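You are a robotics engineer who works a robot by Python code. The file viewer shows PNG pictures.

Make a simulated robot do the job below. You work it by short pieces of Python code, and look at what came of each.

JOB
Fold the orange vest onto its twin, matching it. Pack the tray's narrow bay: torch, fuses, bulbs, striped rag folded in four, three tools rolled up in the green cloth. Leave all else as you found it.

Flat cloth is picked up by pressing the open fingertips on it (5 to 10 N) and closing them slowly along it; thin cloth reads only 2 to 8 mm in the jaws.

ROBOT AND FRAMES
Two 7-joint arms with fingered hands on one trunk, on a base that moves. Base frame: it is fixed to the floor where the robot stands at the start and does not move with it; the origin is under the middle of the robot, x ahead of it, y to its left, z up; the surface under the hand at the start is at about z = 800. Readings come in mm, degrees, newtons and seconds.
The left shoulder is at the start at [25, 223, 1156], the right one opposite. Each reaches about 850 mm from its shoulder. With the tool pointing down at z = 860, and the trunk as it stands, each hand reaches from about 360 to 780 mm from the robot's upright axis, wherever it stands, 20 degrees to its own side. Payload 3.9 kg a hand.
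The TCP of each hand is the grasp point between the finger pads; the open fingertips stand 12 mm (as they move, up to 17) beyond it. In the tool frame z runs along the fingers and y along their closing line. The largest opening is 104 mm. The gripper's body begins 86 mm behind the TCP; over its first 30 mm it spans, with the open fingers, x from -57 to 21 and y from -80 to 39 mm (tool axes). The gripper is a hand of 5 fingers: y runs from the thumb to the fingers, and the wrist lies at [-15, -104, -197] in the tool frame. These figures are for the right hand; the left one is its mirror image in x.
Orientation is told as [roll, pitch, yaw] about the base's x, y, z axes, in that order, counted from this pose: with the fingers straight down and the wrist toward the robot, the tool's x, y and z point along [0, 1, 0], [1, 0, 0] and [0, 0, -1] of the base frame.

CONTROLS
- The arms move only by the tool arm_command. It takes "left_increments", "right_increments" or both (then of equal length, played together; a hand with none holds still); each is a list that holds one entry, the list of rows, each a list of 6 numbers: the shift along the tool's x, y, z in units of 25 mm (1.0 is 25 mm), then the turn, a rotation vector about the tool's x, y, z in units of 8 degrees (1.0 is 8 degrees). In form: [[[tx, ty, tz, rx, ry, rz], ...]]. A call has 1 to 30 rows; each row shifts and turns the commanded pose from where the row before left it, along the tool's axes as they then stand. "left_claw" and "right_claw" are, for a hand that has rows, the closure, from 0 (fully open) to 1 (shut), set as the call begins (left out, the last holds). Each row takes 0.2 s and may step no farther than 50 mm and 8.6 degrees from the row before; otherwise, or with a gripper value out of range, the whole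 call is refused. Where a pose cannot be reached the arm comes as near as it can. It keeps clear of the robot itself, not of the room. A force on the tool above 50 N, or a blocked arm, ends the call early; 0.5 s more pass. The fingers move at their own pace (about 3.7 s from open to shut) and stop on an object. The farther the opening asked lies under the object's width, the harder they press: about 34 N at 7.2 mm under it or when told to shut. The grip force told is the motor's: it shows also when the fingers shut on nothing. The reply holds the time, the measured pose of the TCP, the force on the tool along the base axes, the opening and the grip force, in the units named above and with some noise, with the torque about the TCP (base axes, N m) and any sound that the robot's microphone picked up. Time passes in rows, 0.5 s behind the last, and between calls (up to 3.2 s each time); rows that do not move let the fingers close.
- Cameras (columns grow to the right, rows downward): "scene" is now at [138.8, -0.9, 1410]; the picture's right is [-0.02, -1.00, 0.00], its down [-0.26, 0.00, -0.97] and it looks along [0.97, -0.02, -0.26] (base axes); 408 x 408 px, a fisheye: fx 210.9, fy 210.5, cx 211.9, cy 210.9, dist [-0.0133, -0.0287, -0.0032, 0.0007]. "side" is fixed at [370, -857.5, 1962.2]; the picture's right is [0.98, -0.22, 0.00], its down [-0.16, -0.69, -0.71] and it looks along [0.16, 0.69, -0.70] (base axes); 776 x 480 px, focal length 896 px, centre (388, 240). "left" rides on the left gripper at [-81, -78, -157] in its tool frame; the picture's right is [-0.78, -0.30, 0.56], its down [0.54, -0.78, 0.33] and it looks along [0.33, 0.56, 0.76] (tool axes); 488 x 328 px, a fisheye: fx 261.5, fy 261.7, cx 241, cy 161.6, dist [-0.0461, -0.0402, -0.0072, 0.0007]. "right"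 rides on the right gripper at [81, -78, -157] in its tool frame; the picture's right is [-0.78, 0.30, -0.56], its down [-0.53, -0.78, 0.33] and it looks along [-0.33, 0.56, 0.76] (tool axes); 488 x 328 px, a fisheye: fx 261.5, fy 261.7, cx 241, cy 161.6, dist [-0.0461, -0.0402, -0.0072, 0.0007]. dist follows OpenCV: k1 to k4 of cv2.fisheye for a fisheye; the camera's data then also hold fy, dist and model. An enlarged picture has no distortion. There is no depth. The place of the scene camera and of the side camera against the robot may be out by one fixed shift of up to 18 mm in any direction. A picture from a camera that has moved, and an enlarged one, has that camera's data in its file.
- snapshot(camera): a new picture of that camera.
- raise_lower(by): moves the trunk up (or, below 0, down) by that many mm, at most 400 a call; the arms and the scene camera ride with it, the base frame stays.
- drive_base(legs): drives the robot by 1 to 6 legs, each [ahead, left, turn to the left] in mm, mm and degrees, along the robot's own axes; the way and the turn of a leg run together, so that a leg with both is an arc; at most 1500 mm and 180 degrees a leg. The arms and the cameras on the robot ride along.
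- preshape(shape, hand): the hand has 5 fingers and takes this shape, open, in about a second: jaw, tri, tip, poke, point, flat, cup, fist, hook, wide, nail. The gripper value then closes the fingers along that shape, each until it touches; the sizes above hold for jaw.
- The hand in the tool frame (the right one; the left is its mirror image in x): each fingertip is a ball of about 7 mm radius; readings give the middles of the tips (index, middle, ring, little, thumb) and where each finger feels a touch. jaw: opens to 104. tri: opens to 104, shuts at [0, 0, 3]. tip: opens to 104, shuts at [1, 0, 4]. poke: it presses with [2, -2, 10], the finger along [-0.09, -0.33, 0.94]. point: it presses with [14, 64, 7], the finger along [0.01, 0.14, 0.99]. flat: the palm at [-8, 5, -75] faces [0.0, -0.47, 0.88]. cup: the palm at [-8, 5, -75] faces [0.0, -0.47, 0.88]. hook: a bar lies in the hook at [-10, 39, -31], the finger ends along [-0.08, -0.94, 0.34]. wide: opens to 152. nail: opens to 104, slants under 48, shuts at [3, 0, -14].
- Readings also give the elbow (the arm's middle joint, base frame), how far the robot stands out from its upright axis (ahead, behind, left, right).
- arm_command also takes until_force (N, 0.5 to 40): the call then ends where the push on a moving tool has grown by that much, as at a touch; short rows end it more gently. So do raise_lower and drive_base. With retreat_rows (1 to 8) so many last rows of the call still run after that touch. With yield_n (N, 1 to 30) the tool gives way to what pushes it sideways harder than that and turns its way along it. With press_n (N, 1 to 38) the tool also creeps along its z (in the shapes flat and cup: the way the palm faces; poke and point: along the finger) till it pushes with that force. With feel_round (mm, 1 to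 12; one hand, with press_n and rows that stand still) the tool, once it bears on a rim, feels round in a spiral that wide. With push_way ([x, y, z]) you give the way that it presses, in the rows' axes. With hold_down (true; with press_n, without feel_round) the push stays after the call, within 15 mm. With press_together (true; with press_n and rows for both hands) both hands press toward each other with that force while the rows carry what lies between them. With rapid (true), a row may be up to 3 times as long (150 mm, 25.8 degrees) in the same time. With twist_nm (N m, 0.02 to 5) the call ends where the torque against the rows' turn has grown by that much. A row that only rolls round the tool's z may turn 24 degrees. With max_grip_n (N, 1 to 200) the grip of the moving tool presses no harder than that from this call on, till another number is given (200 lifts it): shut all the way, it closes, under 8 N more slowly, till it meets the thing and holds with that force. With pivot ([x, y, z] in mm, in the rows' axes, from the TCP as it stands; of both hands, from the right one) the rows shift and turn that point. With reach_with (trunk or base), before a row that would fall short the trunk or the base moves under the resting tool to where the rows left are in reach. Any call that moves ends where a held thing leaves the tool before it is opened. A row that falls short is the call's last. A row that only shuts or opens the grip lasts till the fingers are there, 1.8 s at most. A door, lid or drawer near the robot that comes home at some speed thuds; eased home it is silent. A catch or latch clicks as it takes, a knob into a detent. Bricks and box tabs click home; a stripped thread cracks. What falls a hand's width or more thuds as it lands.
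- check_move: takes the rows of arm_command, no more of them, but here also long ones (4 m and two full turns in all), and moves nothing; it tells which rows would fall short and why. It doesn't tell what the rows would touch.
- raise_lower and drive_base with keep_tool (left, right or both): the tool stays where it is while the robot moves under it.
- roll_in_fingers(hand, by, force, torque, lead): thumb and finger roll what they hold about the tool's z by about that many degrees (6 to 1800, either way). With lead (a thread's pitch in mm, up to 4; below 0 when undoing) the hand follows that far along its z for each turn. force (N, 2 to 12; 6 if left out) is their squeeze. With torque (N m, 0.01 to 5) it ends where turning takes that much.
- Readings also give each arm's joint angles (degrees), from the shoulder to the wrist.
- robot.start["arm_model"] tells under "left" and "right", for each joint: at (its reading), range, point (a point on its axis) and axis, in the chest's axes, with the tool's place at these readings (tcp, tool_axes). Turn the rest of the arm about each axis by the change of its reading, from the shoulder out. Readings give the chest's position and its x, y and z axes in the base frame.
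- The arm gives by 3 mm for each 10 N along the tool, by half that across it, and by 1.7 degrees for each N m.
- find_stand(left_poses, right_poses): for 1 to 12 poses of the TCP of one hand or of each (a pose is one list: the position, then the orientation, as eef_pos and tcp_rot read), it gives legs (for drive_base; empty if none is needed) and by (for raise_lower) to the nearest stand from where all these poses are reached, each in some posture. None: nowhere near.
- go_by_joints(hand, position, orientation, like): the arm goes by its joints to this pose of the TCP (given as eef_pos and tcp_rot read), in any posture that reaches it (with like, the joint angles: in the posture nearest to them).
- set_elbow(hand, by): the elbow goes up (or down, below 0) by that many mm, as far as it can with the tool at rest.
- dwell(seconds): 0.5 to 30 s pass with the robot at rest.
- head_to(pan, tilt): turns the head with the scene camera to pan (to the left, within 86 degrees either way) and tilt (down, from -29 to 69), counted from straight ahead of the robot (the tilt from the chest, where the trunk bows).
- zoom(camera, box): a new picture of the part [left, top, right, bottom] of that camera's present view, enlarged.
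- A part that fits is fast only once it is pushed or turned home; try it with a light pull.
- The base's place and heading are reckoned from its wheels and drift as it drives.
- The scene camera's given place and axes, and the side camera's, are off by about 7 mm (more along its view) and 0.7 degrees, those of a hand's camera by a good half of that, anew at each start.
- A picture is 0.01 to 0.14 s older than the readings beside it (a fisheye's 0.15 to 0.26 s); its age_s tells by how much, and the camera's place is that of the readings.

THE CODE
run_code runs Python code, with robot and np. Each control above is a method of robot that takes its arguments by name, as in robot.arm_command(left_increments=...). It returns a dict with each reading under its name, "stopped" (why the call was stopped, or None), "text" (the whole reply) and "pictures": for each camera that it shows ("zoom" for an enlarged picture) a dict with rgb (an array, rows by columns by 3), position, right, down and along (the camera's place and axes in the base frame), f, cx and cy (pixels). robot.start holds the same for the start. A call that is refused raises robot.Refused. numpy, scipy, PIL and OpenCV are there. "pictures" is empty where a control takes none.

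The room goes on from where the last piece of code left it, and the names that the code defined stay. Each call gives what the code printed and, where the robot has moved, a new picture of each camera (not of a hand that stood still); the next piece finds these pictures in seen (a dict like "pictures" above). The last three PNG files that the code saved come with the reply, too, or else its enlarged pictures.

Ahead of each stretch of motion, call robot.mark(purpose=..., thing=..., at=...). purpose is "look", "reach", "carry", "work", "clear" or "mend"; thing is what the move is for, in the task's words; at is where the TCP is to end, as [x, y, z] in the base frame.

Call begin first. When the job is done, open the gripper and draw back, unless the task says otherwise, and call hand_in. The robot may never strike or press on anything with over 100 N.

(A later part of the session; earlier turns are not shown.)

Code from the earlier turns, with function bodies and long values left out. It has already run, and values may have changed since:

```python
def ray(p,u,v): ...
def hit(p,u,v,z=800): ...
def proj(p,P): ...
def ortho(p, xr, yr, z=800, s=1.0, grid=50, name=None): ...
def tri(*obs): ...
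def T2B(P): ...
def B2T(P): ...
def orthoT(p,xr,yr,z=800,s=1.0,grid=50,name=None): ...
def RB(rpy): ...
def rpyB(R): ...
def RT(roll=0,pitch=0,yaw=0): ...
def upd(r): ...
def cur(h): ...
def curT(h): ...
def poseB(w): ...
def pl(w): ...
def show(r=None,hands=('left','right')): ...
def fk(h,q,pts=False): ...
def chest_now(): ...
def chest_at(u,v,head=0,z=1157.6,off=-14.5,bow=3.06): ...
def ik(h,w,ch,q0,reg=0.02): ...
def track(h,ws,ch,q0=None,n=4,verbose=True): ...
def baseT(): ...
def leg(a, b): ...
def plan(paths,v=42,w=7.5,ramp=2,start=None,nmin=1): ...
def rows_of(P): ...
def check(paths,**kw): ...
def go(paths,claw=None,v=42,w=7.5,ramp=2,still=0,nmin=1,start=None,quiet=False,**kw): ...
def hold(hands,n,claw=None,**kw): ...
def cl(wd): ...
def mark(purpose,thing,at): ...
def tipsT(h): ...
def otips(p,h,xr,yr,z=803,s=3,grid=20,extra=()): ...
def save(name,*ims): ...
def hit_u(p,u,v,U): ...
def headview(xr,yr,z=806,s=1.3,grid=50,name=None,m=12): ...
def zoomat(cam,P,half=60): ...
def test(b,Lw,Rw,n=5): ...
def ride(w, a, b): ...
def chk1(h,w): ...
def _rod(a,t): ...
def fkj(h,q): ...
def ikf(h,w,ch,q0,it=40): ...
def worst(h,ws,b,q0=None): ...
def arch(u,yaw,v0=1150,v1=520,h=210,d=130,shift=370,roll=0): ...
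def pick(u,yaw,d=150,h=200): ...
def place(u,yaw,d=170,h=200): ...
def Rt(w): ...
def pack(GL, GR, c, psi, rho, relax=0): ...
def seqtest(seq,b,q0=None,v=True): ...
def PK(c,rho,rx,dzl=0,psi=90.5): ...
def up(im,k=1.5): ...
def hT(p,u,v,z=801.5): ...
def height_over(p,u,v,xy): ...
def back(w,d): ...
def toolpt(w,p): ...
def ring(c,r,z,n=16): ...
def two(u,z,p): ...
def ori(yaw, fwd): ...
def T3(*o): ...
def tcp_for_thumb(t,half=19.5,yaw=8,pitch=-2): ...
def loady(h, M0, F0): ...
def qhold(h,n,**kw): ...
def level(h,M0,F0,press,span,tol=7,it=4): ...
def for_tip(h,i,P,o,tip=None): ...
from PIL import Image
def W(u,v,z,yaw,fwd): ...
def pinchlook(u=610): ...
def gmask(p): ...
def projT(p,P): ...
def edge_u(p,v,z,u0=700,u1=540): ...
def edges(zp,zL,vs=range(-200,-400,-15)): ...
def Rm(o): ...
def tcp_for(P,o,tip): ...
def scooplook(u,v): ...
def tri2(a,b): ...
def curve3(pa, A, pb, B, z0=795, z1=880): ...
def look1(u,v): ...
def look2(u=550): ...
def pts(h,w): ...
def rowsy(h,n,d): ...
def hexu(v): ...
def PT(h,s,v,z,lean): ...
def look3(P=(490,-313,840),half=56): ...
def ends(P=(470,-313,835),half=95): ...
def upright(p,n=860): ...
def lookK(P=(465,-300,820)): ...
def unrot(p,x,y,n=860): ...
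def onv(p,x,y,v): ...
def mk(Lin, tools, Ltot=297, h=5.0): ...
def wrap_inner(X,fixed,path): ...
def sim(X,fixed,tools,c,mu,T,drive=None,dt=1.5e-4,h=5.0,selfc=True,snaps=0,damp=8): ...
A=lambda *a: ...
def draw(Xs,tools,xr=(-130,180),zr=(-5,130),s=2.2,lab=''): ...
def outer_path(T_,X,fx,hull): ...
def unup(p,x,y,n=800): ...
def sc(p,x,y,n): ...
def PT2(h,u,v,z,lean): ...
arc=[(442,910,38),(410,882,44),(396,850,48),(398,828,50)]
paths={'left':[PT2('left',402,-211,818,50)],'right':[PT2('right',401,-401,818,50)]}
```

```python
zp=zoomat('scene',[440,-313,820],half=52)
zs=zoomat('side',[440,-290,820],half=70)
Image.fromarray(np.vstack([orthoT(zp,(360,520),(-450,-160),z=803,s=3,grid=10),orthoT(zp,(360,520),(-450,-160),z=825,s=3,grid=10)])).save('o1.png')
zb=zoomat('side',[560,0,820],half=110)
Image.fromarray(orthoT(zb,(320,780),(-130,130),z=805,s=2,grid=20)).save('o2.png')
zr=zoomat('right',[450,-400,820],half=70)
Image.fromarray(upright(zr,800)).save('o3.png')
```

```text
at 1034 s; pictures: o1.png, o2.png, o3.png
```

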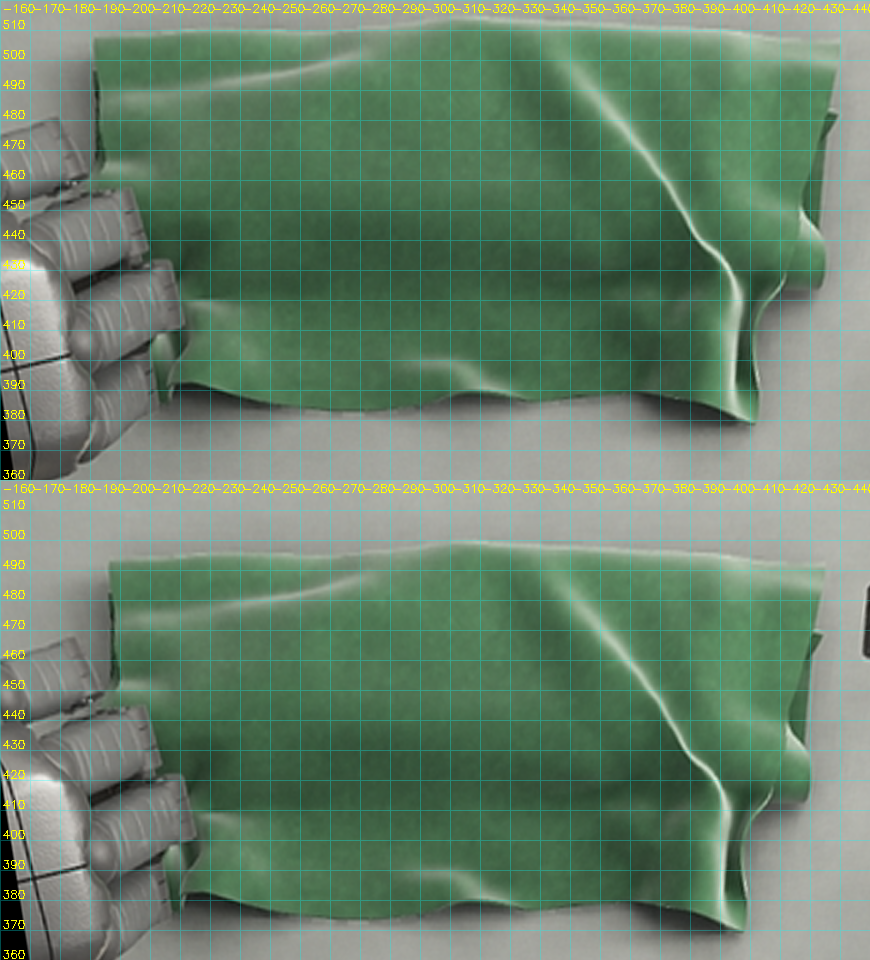

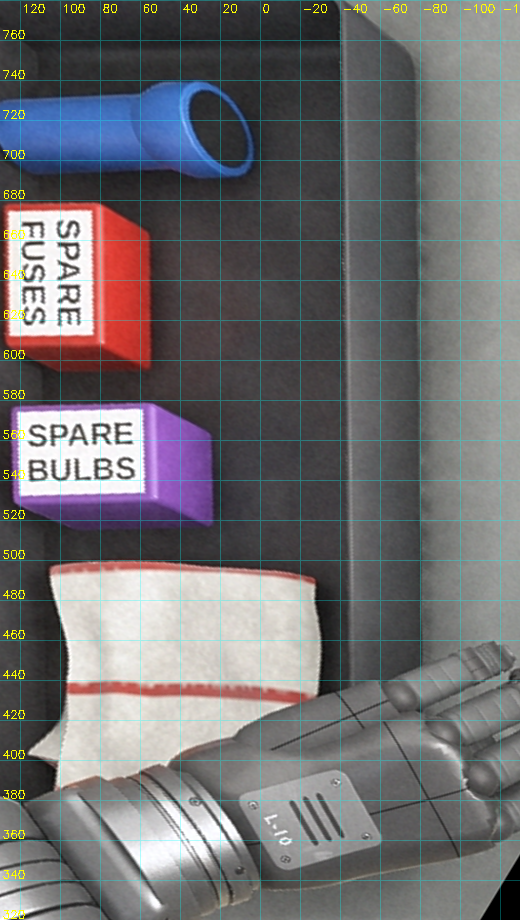

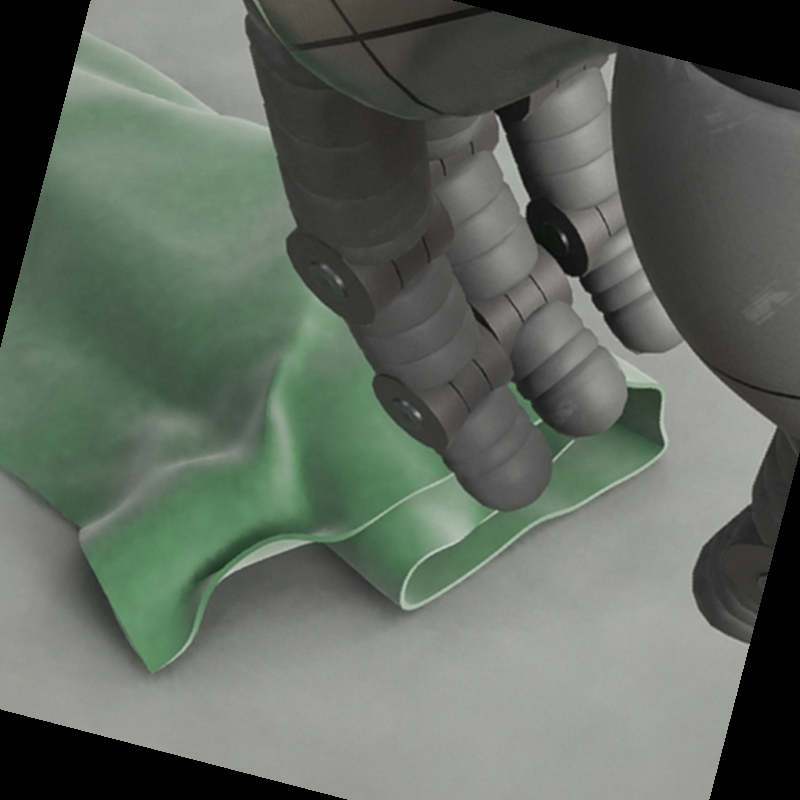

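```python
mark('reach','rolled-up tools',[463,-326,815])
paths={'left':[[400,-205,885,26,-3,-62],[445,-290,890,6,-3,-20],[463,-326,872,0,-4,0]],
       'right':[[435,-505,880,-8,-12,84],[470,-530,876,0,-30,74],[490,-535,868,0,-40,70]]}
check(paths,v=30)
print(pts('left',paths['left'][-1]),pts('right',paths['right'][-1]))
Rr=Rm(paths['right'][-1][3:]); print(Rr@np.array([-0.33,0.56,0.76]))
```

```text
15 rows; left hand would fall short: row 3 (row 3: joint 4 at its end (1 is at the shoulder); short by 11.0 mm and 7.0 degrees; another posture of the arm reaches the last pose; with reach_with the robot looks for a place from which the rows are in reach)
left fingertips at the last pose, as now bent (base frame): [[562.0, -162.0, 869.0], [557.0, -146.0, 869.0], [551.0, -130.0, 872.0], [548.0, -116.0, 885.0], [523.0, -169.0, 867.0]]
right fingertips at the last pose, as now bent (base frame): [[629.0, -335.0, 876.0], [646.0, -336.0, 876.0], [663.0, -339.0, 879.0], [677.0, -345.0, 890.0], [634.0, -366.0, 852.0]]
{'cam': [374, -407, 1023], 'wrist': [346, -311, 1061], 'thumb': [399, -326, 933], 'knuck': [498, -336, 945], 'little': [494, -276, 934]} {'cam': [359, -658, 938], 'wrist': [434, -734, 952], 'thumb': [460, -617, 879], 'knuck': [476, -545, 947], 'little': [533, -563, 936]}
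[ 0.6  0.7 -0.2]
at 1034 s; pictures: scene, side
```

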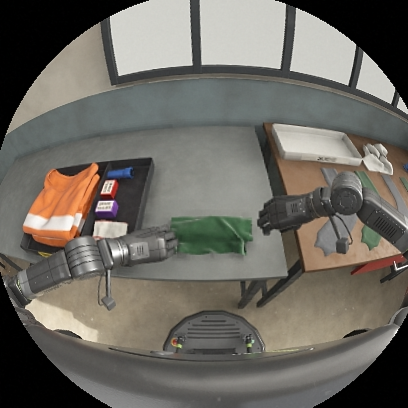

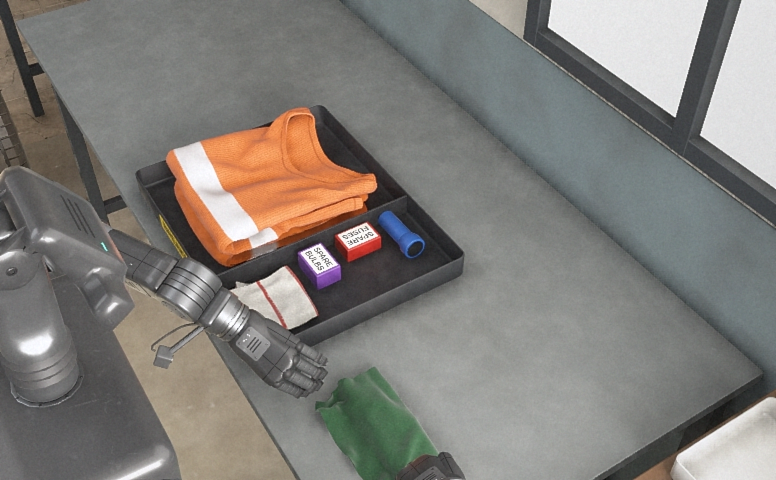

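```python
paths={'left':[[415,-205,880,16,-2,-66],[452,-290,886,3,-3,-22],[463,-326,872,0,-4,0]],
       'right':[[440,-500,880,-7,-10,84],[472,-520,876,0,-24,76],[490,-524,870,0,-32,72]]}
c_=check(paths,v=30)
if 'every row' in c_['text']:
    r=go(paths,v=30,claw={'left':cl(58)})
    pl_=robot.snapshot(camera='left')['pictures']['left']
    z1=zoomat('left',[455,-340,820],half=130); z2=zoomat('right',[455,-400,820],half=55)
    save('o1.png',upright(z1,800),upright(z2,800))
    Image.fromarray(otips(pl_,'left',(360,530),(-450,-200),z=822,s=4,grid=10)).save('o2.png')
```

```text
15 rows; every row is in reach
left fingertips at the last pose, as now bent (base frame): [[562.0, -163.0, 869.0], [557.0, -146.0, 869.0], [551.0, -130.0, 872.0], [548.0, -116.0, 885.0], [523.0, -169.0, 867.0]]
right fingertips at the last pose, as now bent (base frame): [[625.0, -324.0, 876.0], [642.0, -324.0, 876.0], [659.0, -326.0, 879.0], [673.0, -330.0, 891.0], [631.0, -357.0, 856.0]]
L [ 462.8 -326.1  871.9    0.    -4.    -0.3] F [0.1 0.1 0.1] w 58.0 g 0.1 q [37, 7, -55, 118, -2, -108, 55]
R [ 490.7 -525.7  868.6    0.2  -32.    71.6] F [0.8 0.6 0.2] w 23.5 g 0.1 q [34, 63, -45, 97, 134, -46, -80]
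t 1038.3 base [  47.9 -315.1] 0.0 chest [  33.7 -317.2 1162.4] trunk [-277.0, 114.0]
at 1038 s; pictures: scene, right, left, side, o1.png, o2.png
```

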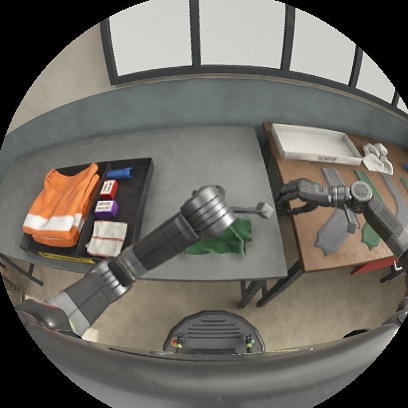

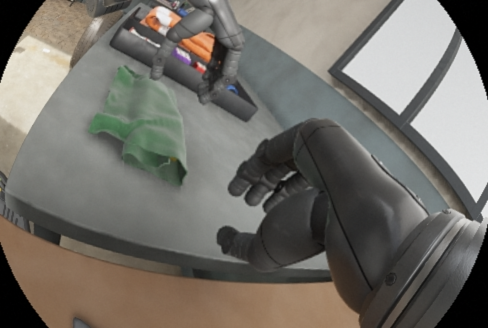

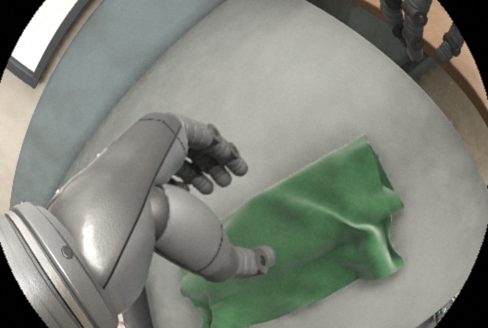

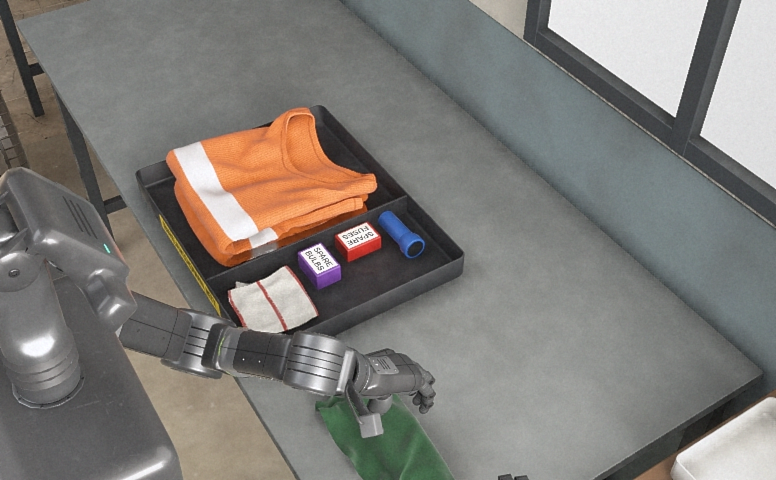

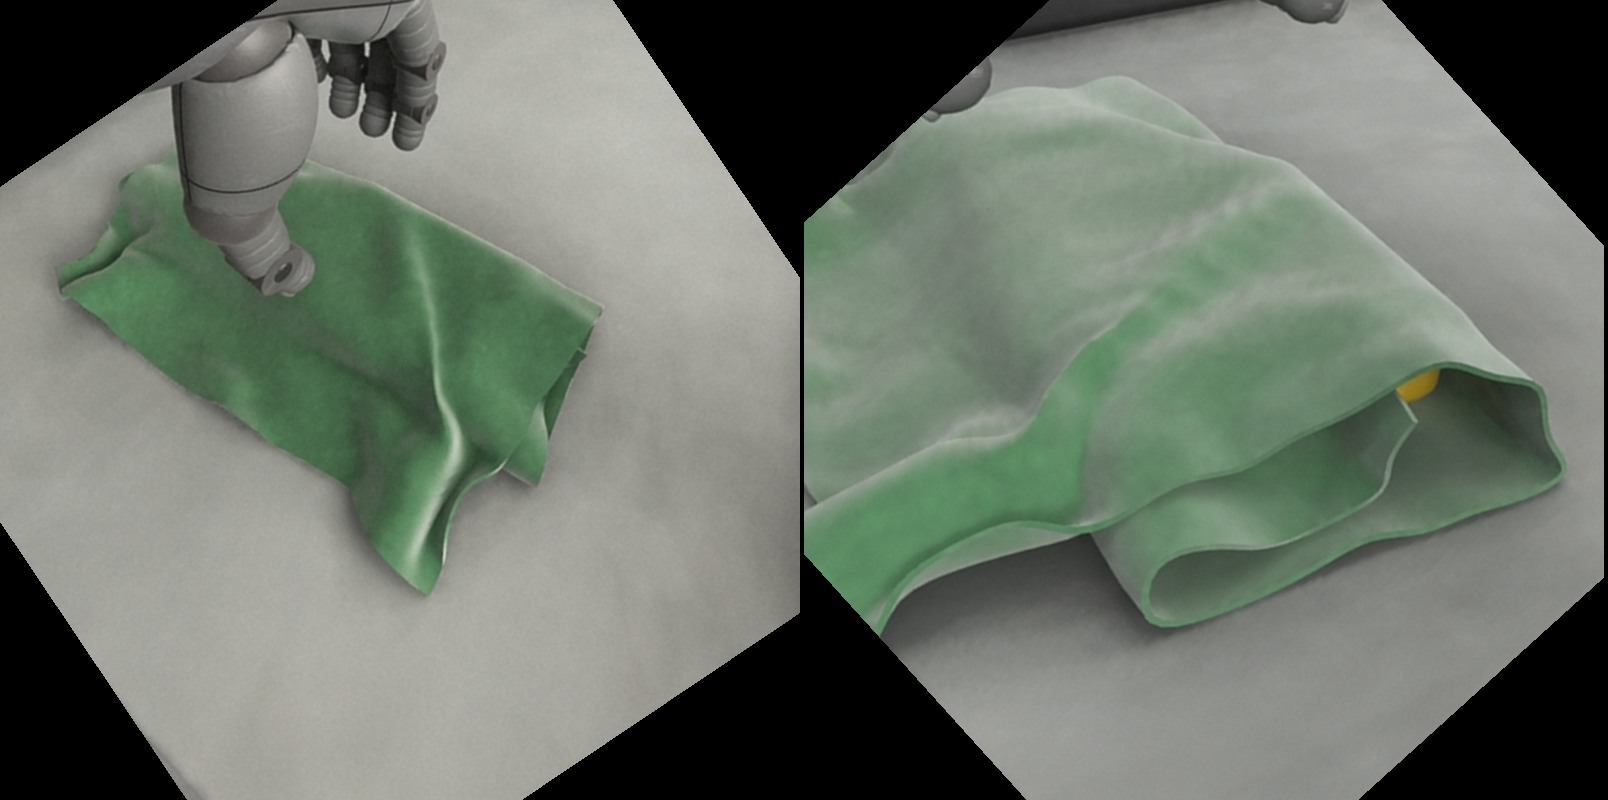

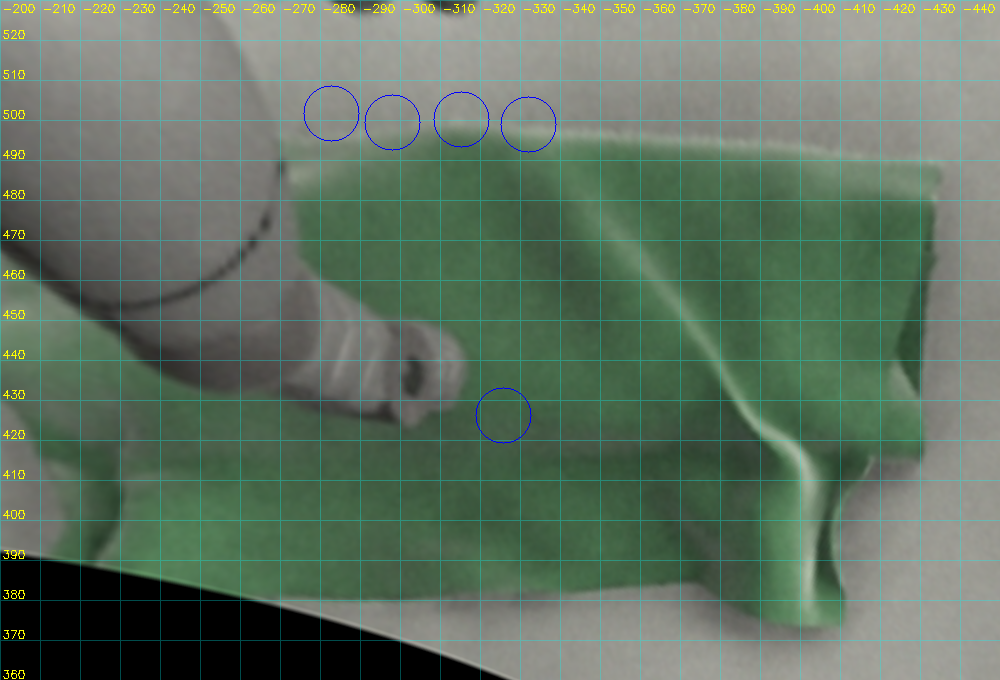

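```python
for x_,y_ in ((1436-804,385),(1420-804,401)):
    p_,a_,b_=unup(z2,x_,y_)
    print([np.round(hT(p_,a_,b_,z),1) for z in (803,807,811)])
for nm,(x_,y_),z in (('inner bottom',(1165-804,626),802),('far bottom',(1555-804,485),802)):
    p_,a_,b_=unup(z2,x_,y_); print(nm,hT(p_,a_,b_,z))
Image.fromarray(orthoT(z2,(400,520),(-450,-340),z=806,s=7,grid=10)).save('o1.png')
```

```text
[array([ 492. , -394.1,  803. ]), array([ 488.8, -400.4,  807. ]), array([ 485.7, -406.6,  811. ])]
[array([ 486.5, -397.6,  803. ]), array([ 483.5, -403.7,  807. ]), array([ 480.5, -409.9,  811. ])]
inner bottom [ 423.5 -431.3  802. ]
far bottom [ 492.  -437.3  802. ]
at 1038 s; pictures: o1.png
```

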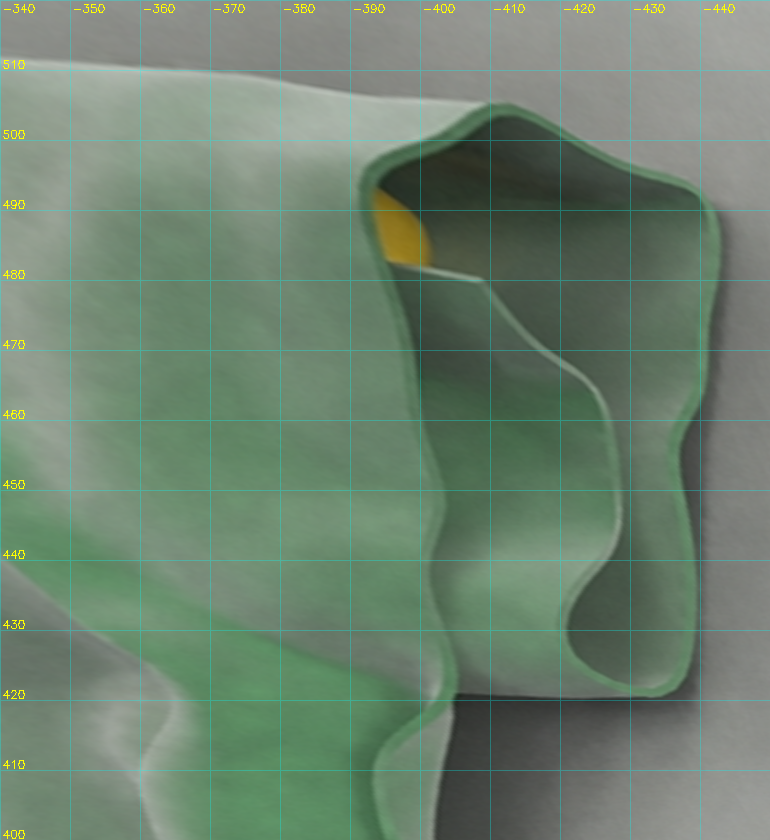

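```python
r=go({'left':[[463.5,-326,846,0,-2,0]]},v=10,ramp=1)
r=go({'left':[[463.5,-326,812,0,-2,0]]},v=4,ramp=0,until_force=3)
print([l for l in r['text'].split('\n') if 'left_touch' in l]); print(tipsT('left'))
z1=zoomat('left',[455,-340,820],half=150); z2=zoomat('right',[455,-370,820],half=60)
save('o1.png',upright(z1,800),upright(z2,800))
zs=zoomat('side',[450,-300,820],half=60)
Image.fromarray(zs['rgb']).resize((1164,720),Image.LANCZOS).save('o2.png')
```

```text
L [ 463.2 -326.1  845.8    0.2   -2.2    0.2] F [ 0.3 -0.2  0.2] w 58.0 g 0.0 q [35, 8, -56, 115, -2, -105, 56]
t 1039.4 base [  47.9 -315.1] 0.0 chest [  33.7 -317.2 1162.4] trunk [-277.0, 114.0]
STOPPED: stopped in row 6 (left hand): the force on the tool changed by as much as was asked; the commanded pose now lies on the row's line, as far along as the tool got
L [ 464.  -326.2  829.4   -0.2   -2.1    0.2] F [ 0.4 -0.1  0.4] w 58.2 g 0.1 q [33, 8, -56, 114, -3, -102, 56]
t 1041.2 base [  47.9 -315.1] 0.0 chest [  33.7 -317.2 1162.4] trunk [-277.0, 114.0]
[]
[[ 500.1 -331.9  826.8]
 [ 501.  -315.2  827.4]
 [ 500.4 -297.8  831.1]
 [ 502.9 -282.6  842.5]
 [ 427.1 -326.3  825.1]]
at 1041 s; pictures: scene, left, side, o1.png, o2.png
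```

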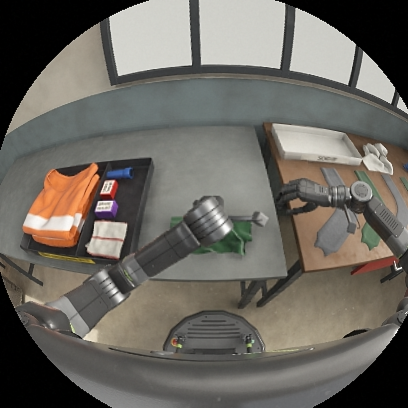

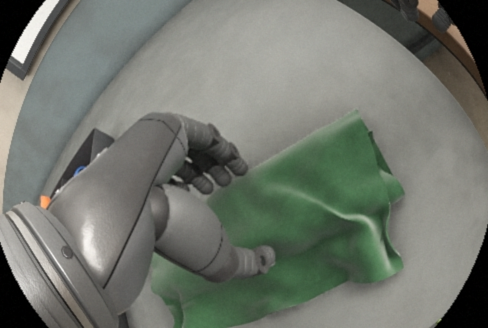

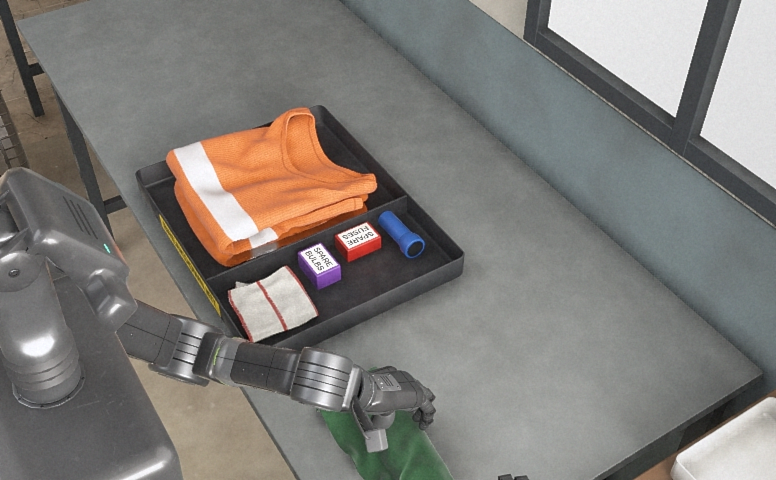

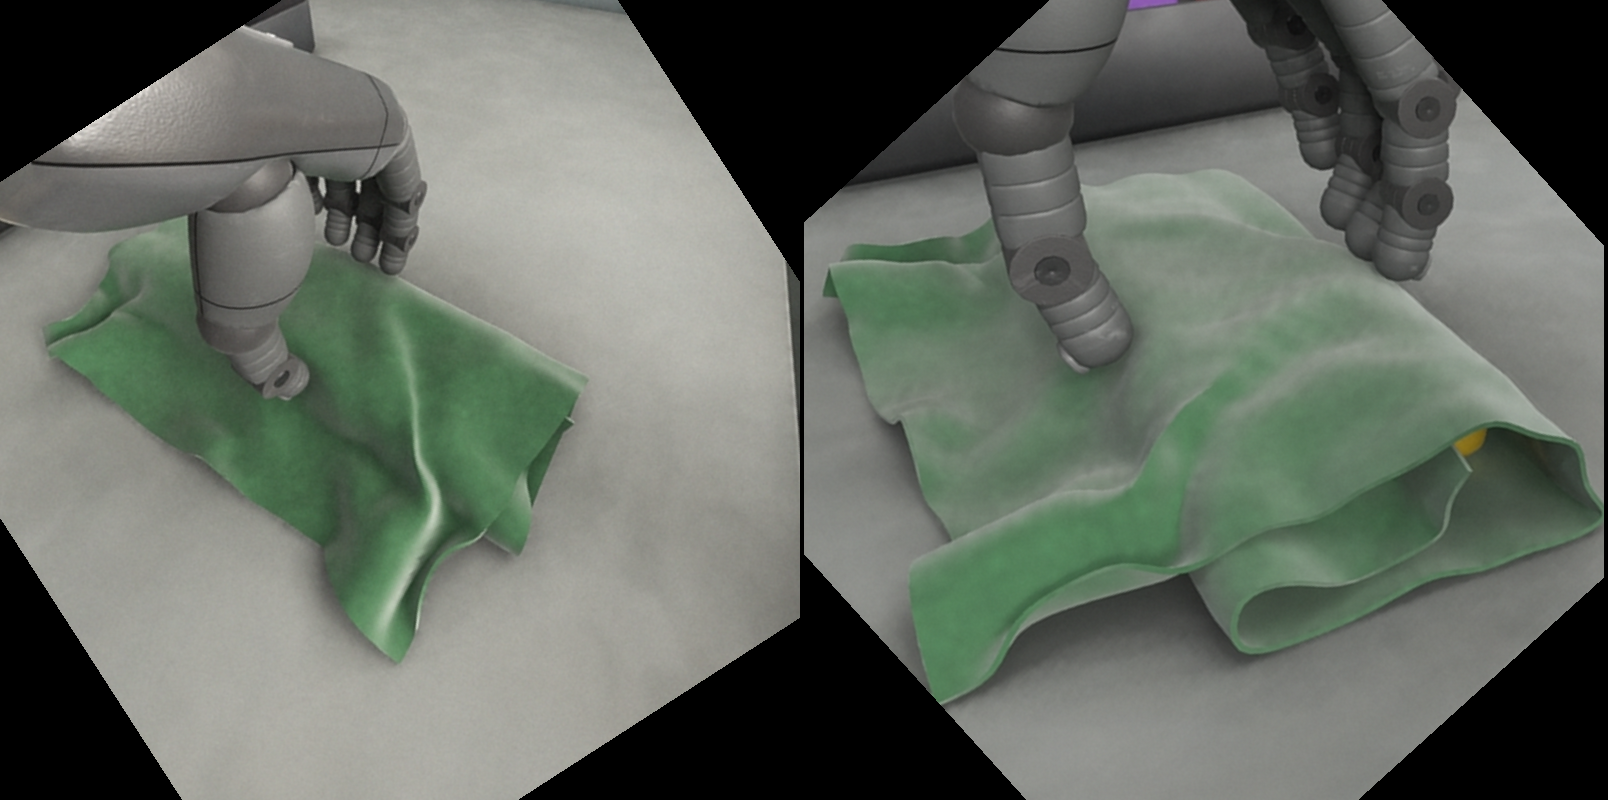

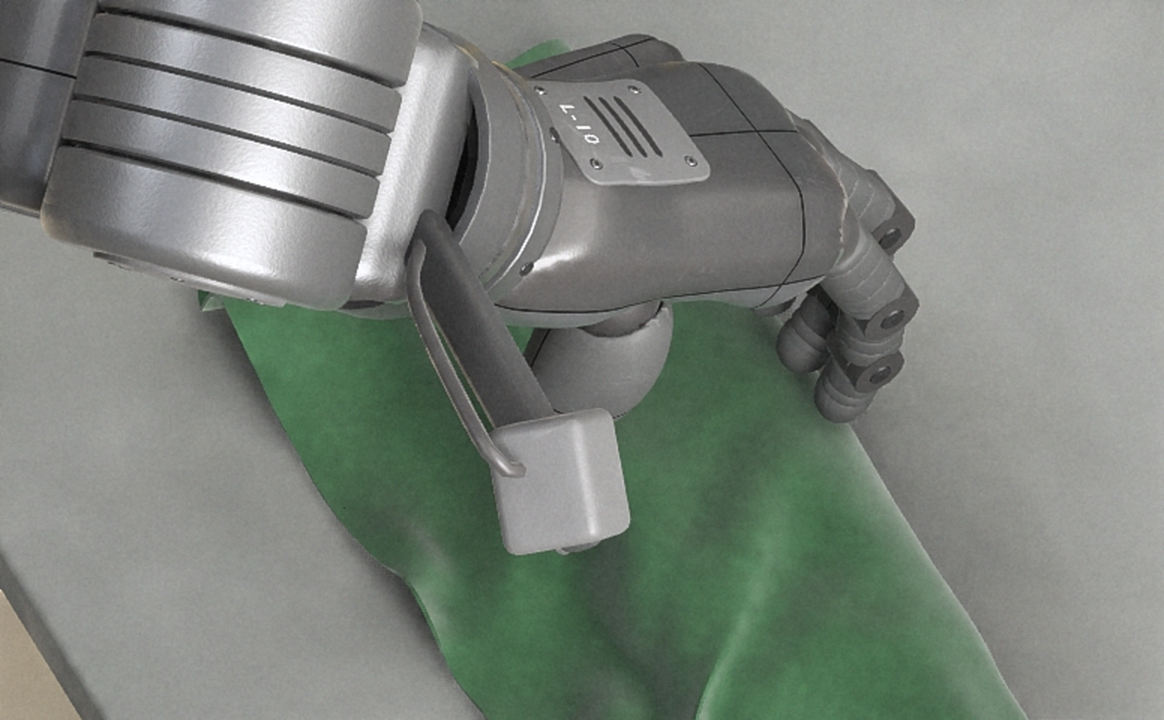

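```python
r=go({'left':[[463.5,-326,822,0,-2,0]]},v=1.5,ramp=0,until_force=2.5)
print([l for l in r['text'].split('\n') if 'left_touch' in l or 'left_moment' in l]); print(tipsT('left'))
z1=zoomat('left',[445,-330,820],half=90); z2=zoomat('right',[445,-340,820],half=40)
save('o1.png',upright(z1,800),upright(z2,800))
```

```text
STOPPED: stopped in row 4 (left hand): the force on the tool changed by as much as was asked; the commanded pose now lies on the row's line, as far along as the tool got
L [ 463.5 -326.4  827.4   -0.1   -2.    -0.1] F [ 0.4 -0.   0.5] w 58.9 g 0.1 q [33, 8, -56, 114, -3, -101, 56]
t 1042.5 base [  47.9 -315.1] 0.0 chest [  33.7 -317.2 1162.4] trunk [-277.0, 114.0]
['left_moment: [0.0, 0.08, 0.0]']
[[ 499.6 -332.3  824.8]
 [ 500.6 -315.6  825.4]
 [ 500.1 -298.3  829.1]
 [ 502.6 -283.1  840.5]
 [ 426.6 -326.4  823.2]]
at 1043 s; pictures: scene, side, o1.png
```

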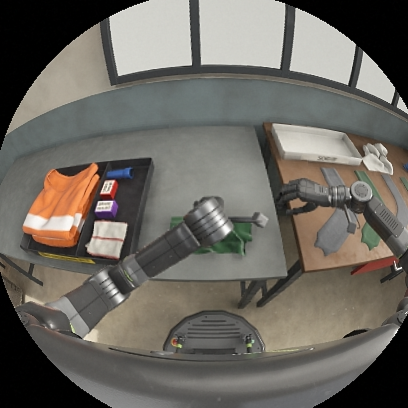

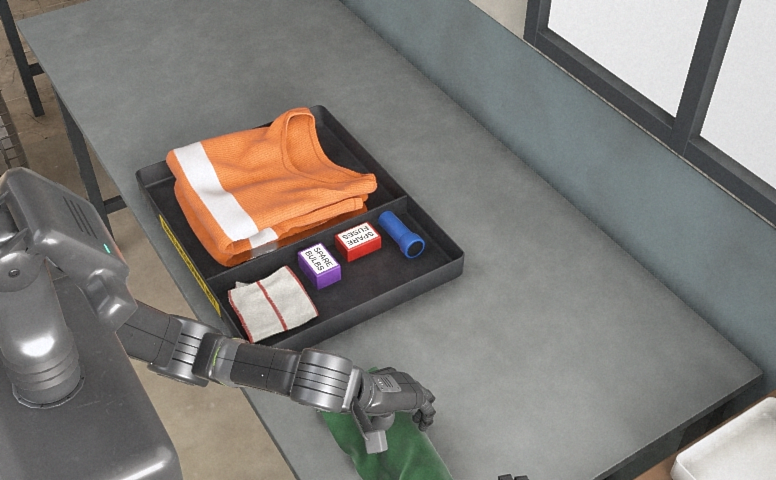

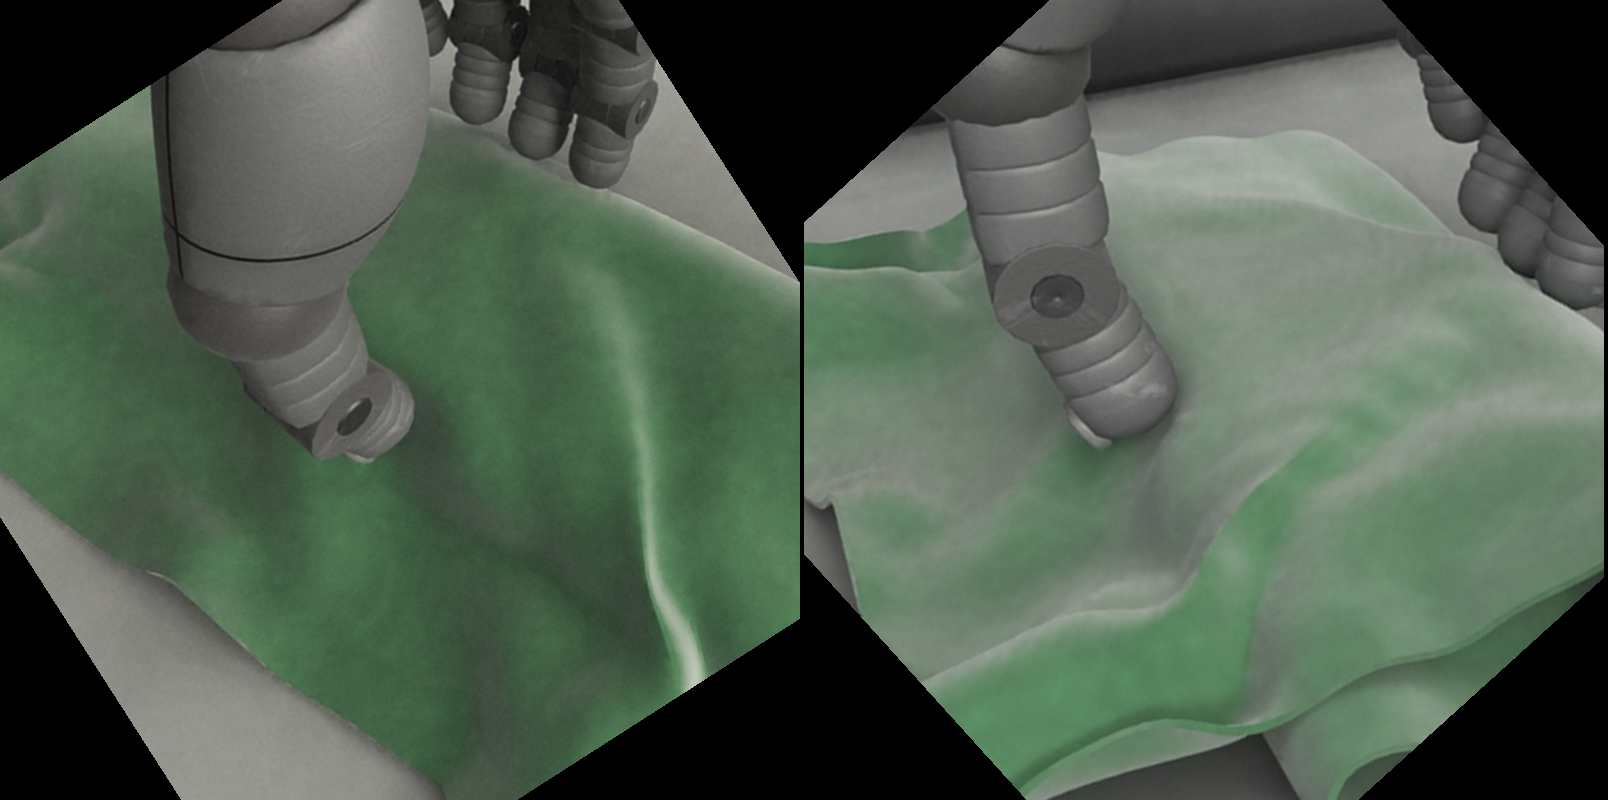

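```python
r=go({'left':[[460,-326,834,0,-2,0],[455,-326,833,0,-2,0]]},v=4,ramp=0,claw={'left':cl(76)},still=2)
r=go({'left':[[455,-326,812,0,-2,0]]},v=3,ramp=0,until_force=2.5)
print([l for l in r['text'].split('\n') if 'left_touch' in l]); print(tipsT('left'))
z1=zoomat('left',[450,-335,820],half=130); z2=zoomat('right',[450,-360,820],half=60)
save('o1.png',upright(z1,800),upright(z2,800))
```

```text
L [ 454.4 -325.9  832.8   -0.2   -2.1    0. ] F [0.6 0.1 0.6] w 77.7 g 0.0 q [32, 8, -56, 116, -3, -103, 56]
t 1043.8 base [  47.9 -315.1] 0.0 chest [  33.6 -317.2 1162.4] trunk [-277.0, 114.0]
L [ 455.4 -325.9  813.     0.3   -2.1   -0.1] F [ 1.  -0.2  2.8] w 77.0 g 0.0 q [31, 9, -57, 113, -4, -100, 57]
t 1045.5 base [  47.9 -315.1] 0.0 chest [  33.6 -317.2 1162.5] trunk [-277.0, 114.0]
[]
[[ 500.7 -331.9  810.4]
 [ 500.6 -315.1  812.8]
 [ 500.5 -297.9  813.8]
 [ 500.8 -282.8  829.4]
 [ 409.9 -325.4  808.1]]
at 1046 s; pictures: scene, left, side, o1.png
```

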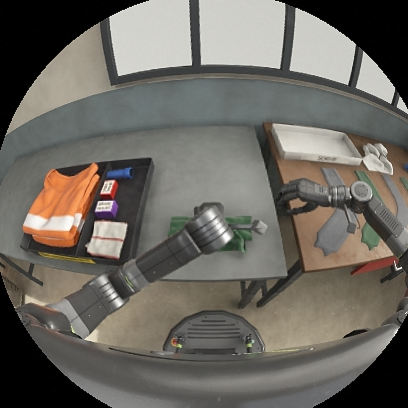

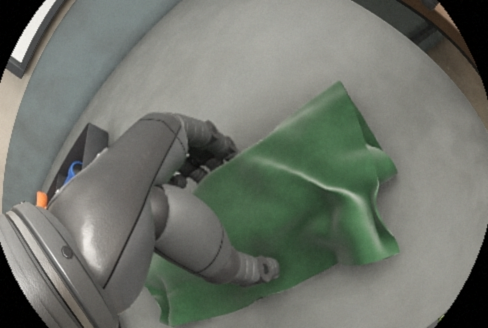

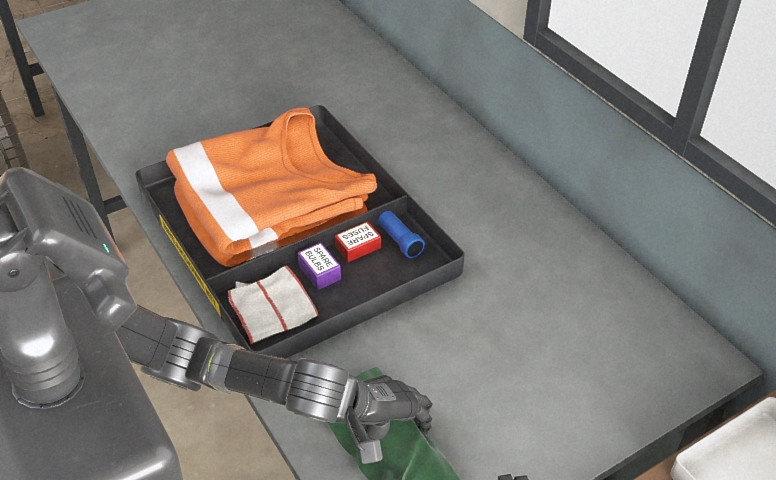

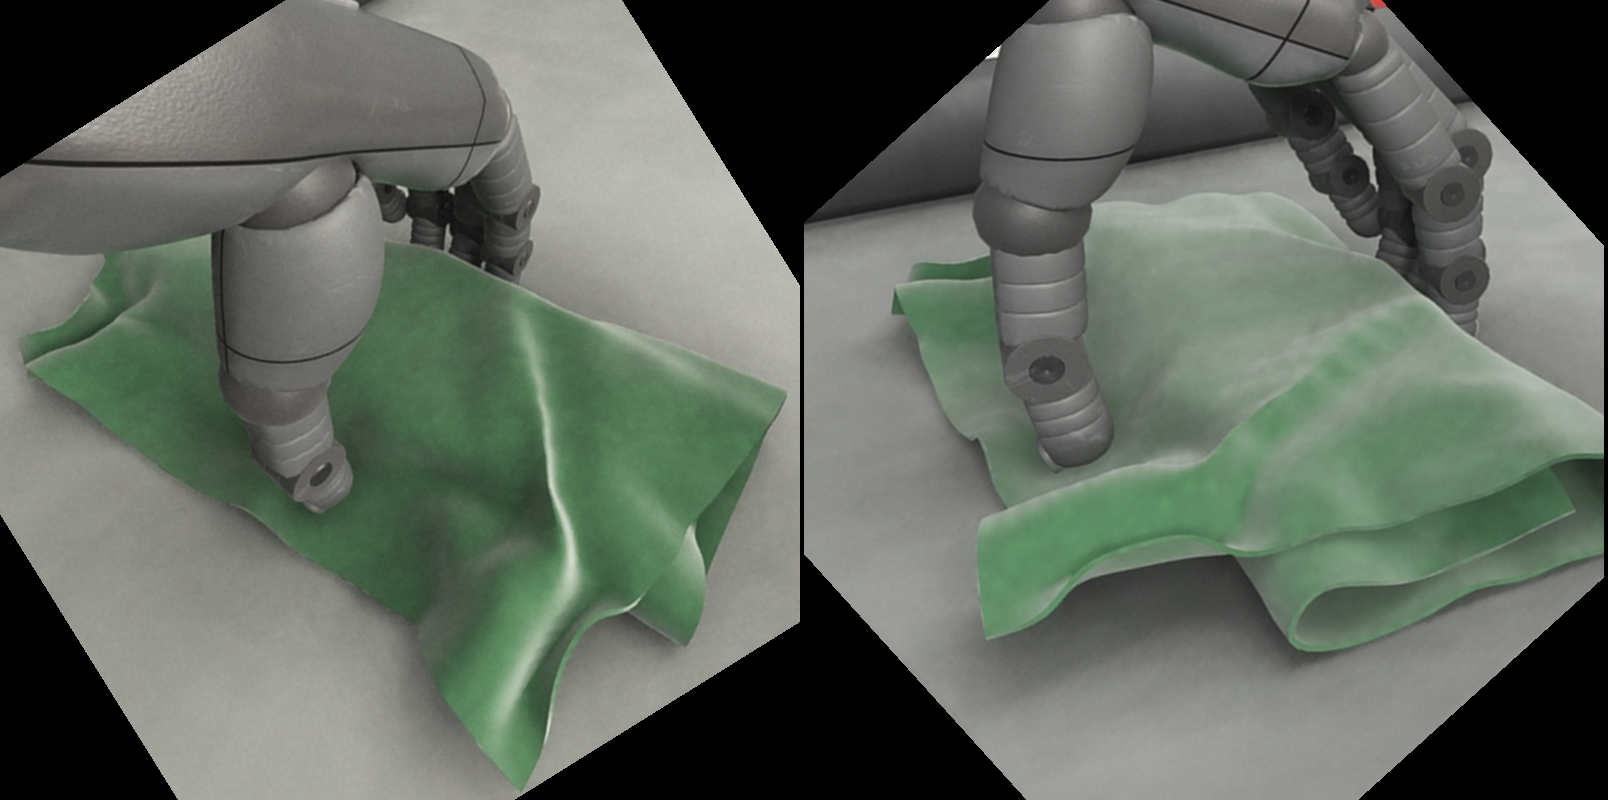

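```python
r=go({'left':[[455.4,-326,813.8,0,-2,0]]},v=2,ramp=0,claw={'left':1.0},max_grip_n=9,still=7)
print([l for l in r['text'].split('\n') if 'left_touch' in l or 'left_fingertips' in l]); print(tipsT('left'))
z1=zoomat('left',[450,-335,820],half=130); z2=zoomat('right',[455,-370,820],half=66)
save('o1.png',upright(z1,800),upright(z2,800))
zs=zoomat('side',[450,-300,820],half=65)
Image.fromarray(zs['rgb']).resize((1164,720),Image.LANCZOS).save('o2.png')
```

```text
L [ 455.8 -325.7  812.7    0.    -1.8   -0.1] F [ 1.4 -0.3  1.5] w 62.3 g 5.2 q [31, 9, -57, 114, -4, -100, 57]
t 1047.9 base [  47.9 -315.1] 0.0 chest [  33.6 -317.2 1162.4] trunk [-277.0, 114.0]
['left_fingertips: [[-5.2, 31.5, 3.8], [10.5, 35.4, 3.8], [28.0, 25.6, -0.5], [42.2, 12.8, -12.5], [0.5, -45.7, 3.2]]']
[[ 487.4 -330.9  809.9]
 [ 491.3 -315.2  810. ]
 [ 481.4 -297.7  814. ]
 [ 468.3 -283.5  825.6]
 [ 410.2 -325.1  808.1]]
at 1049 s; pictures: scene, left, side, o1.png, o2.png
```

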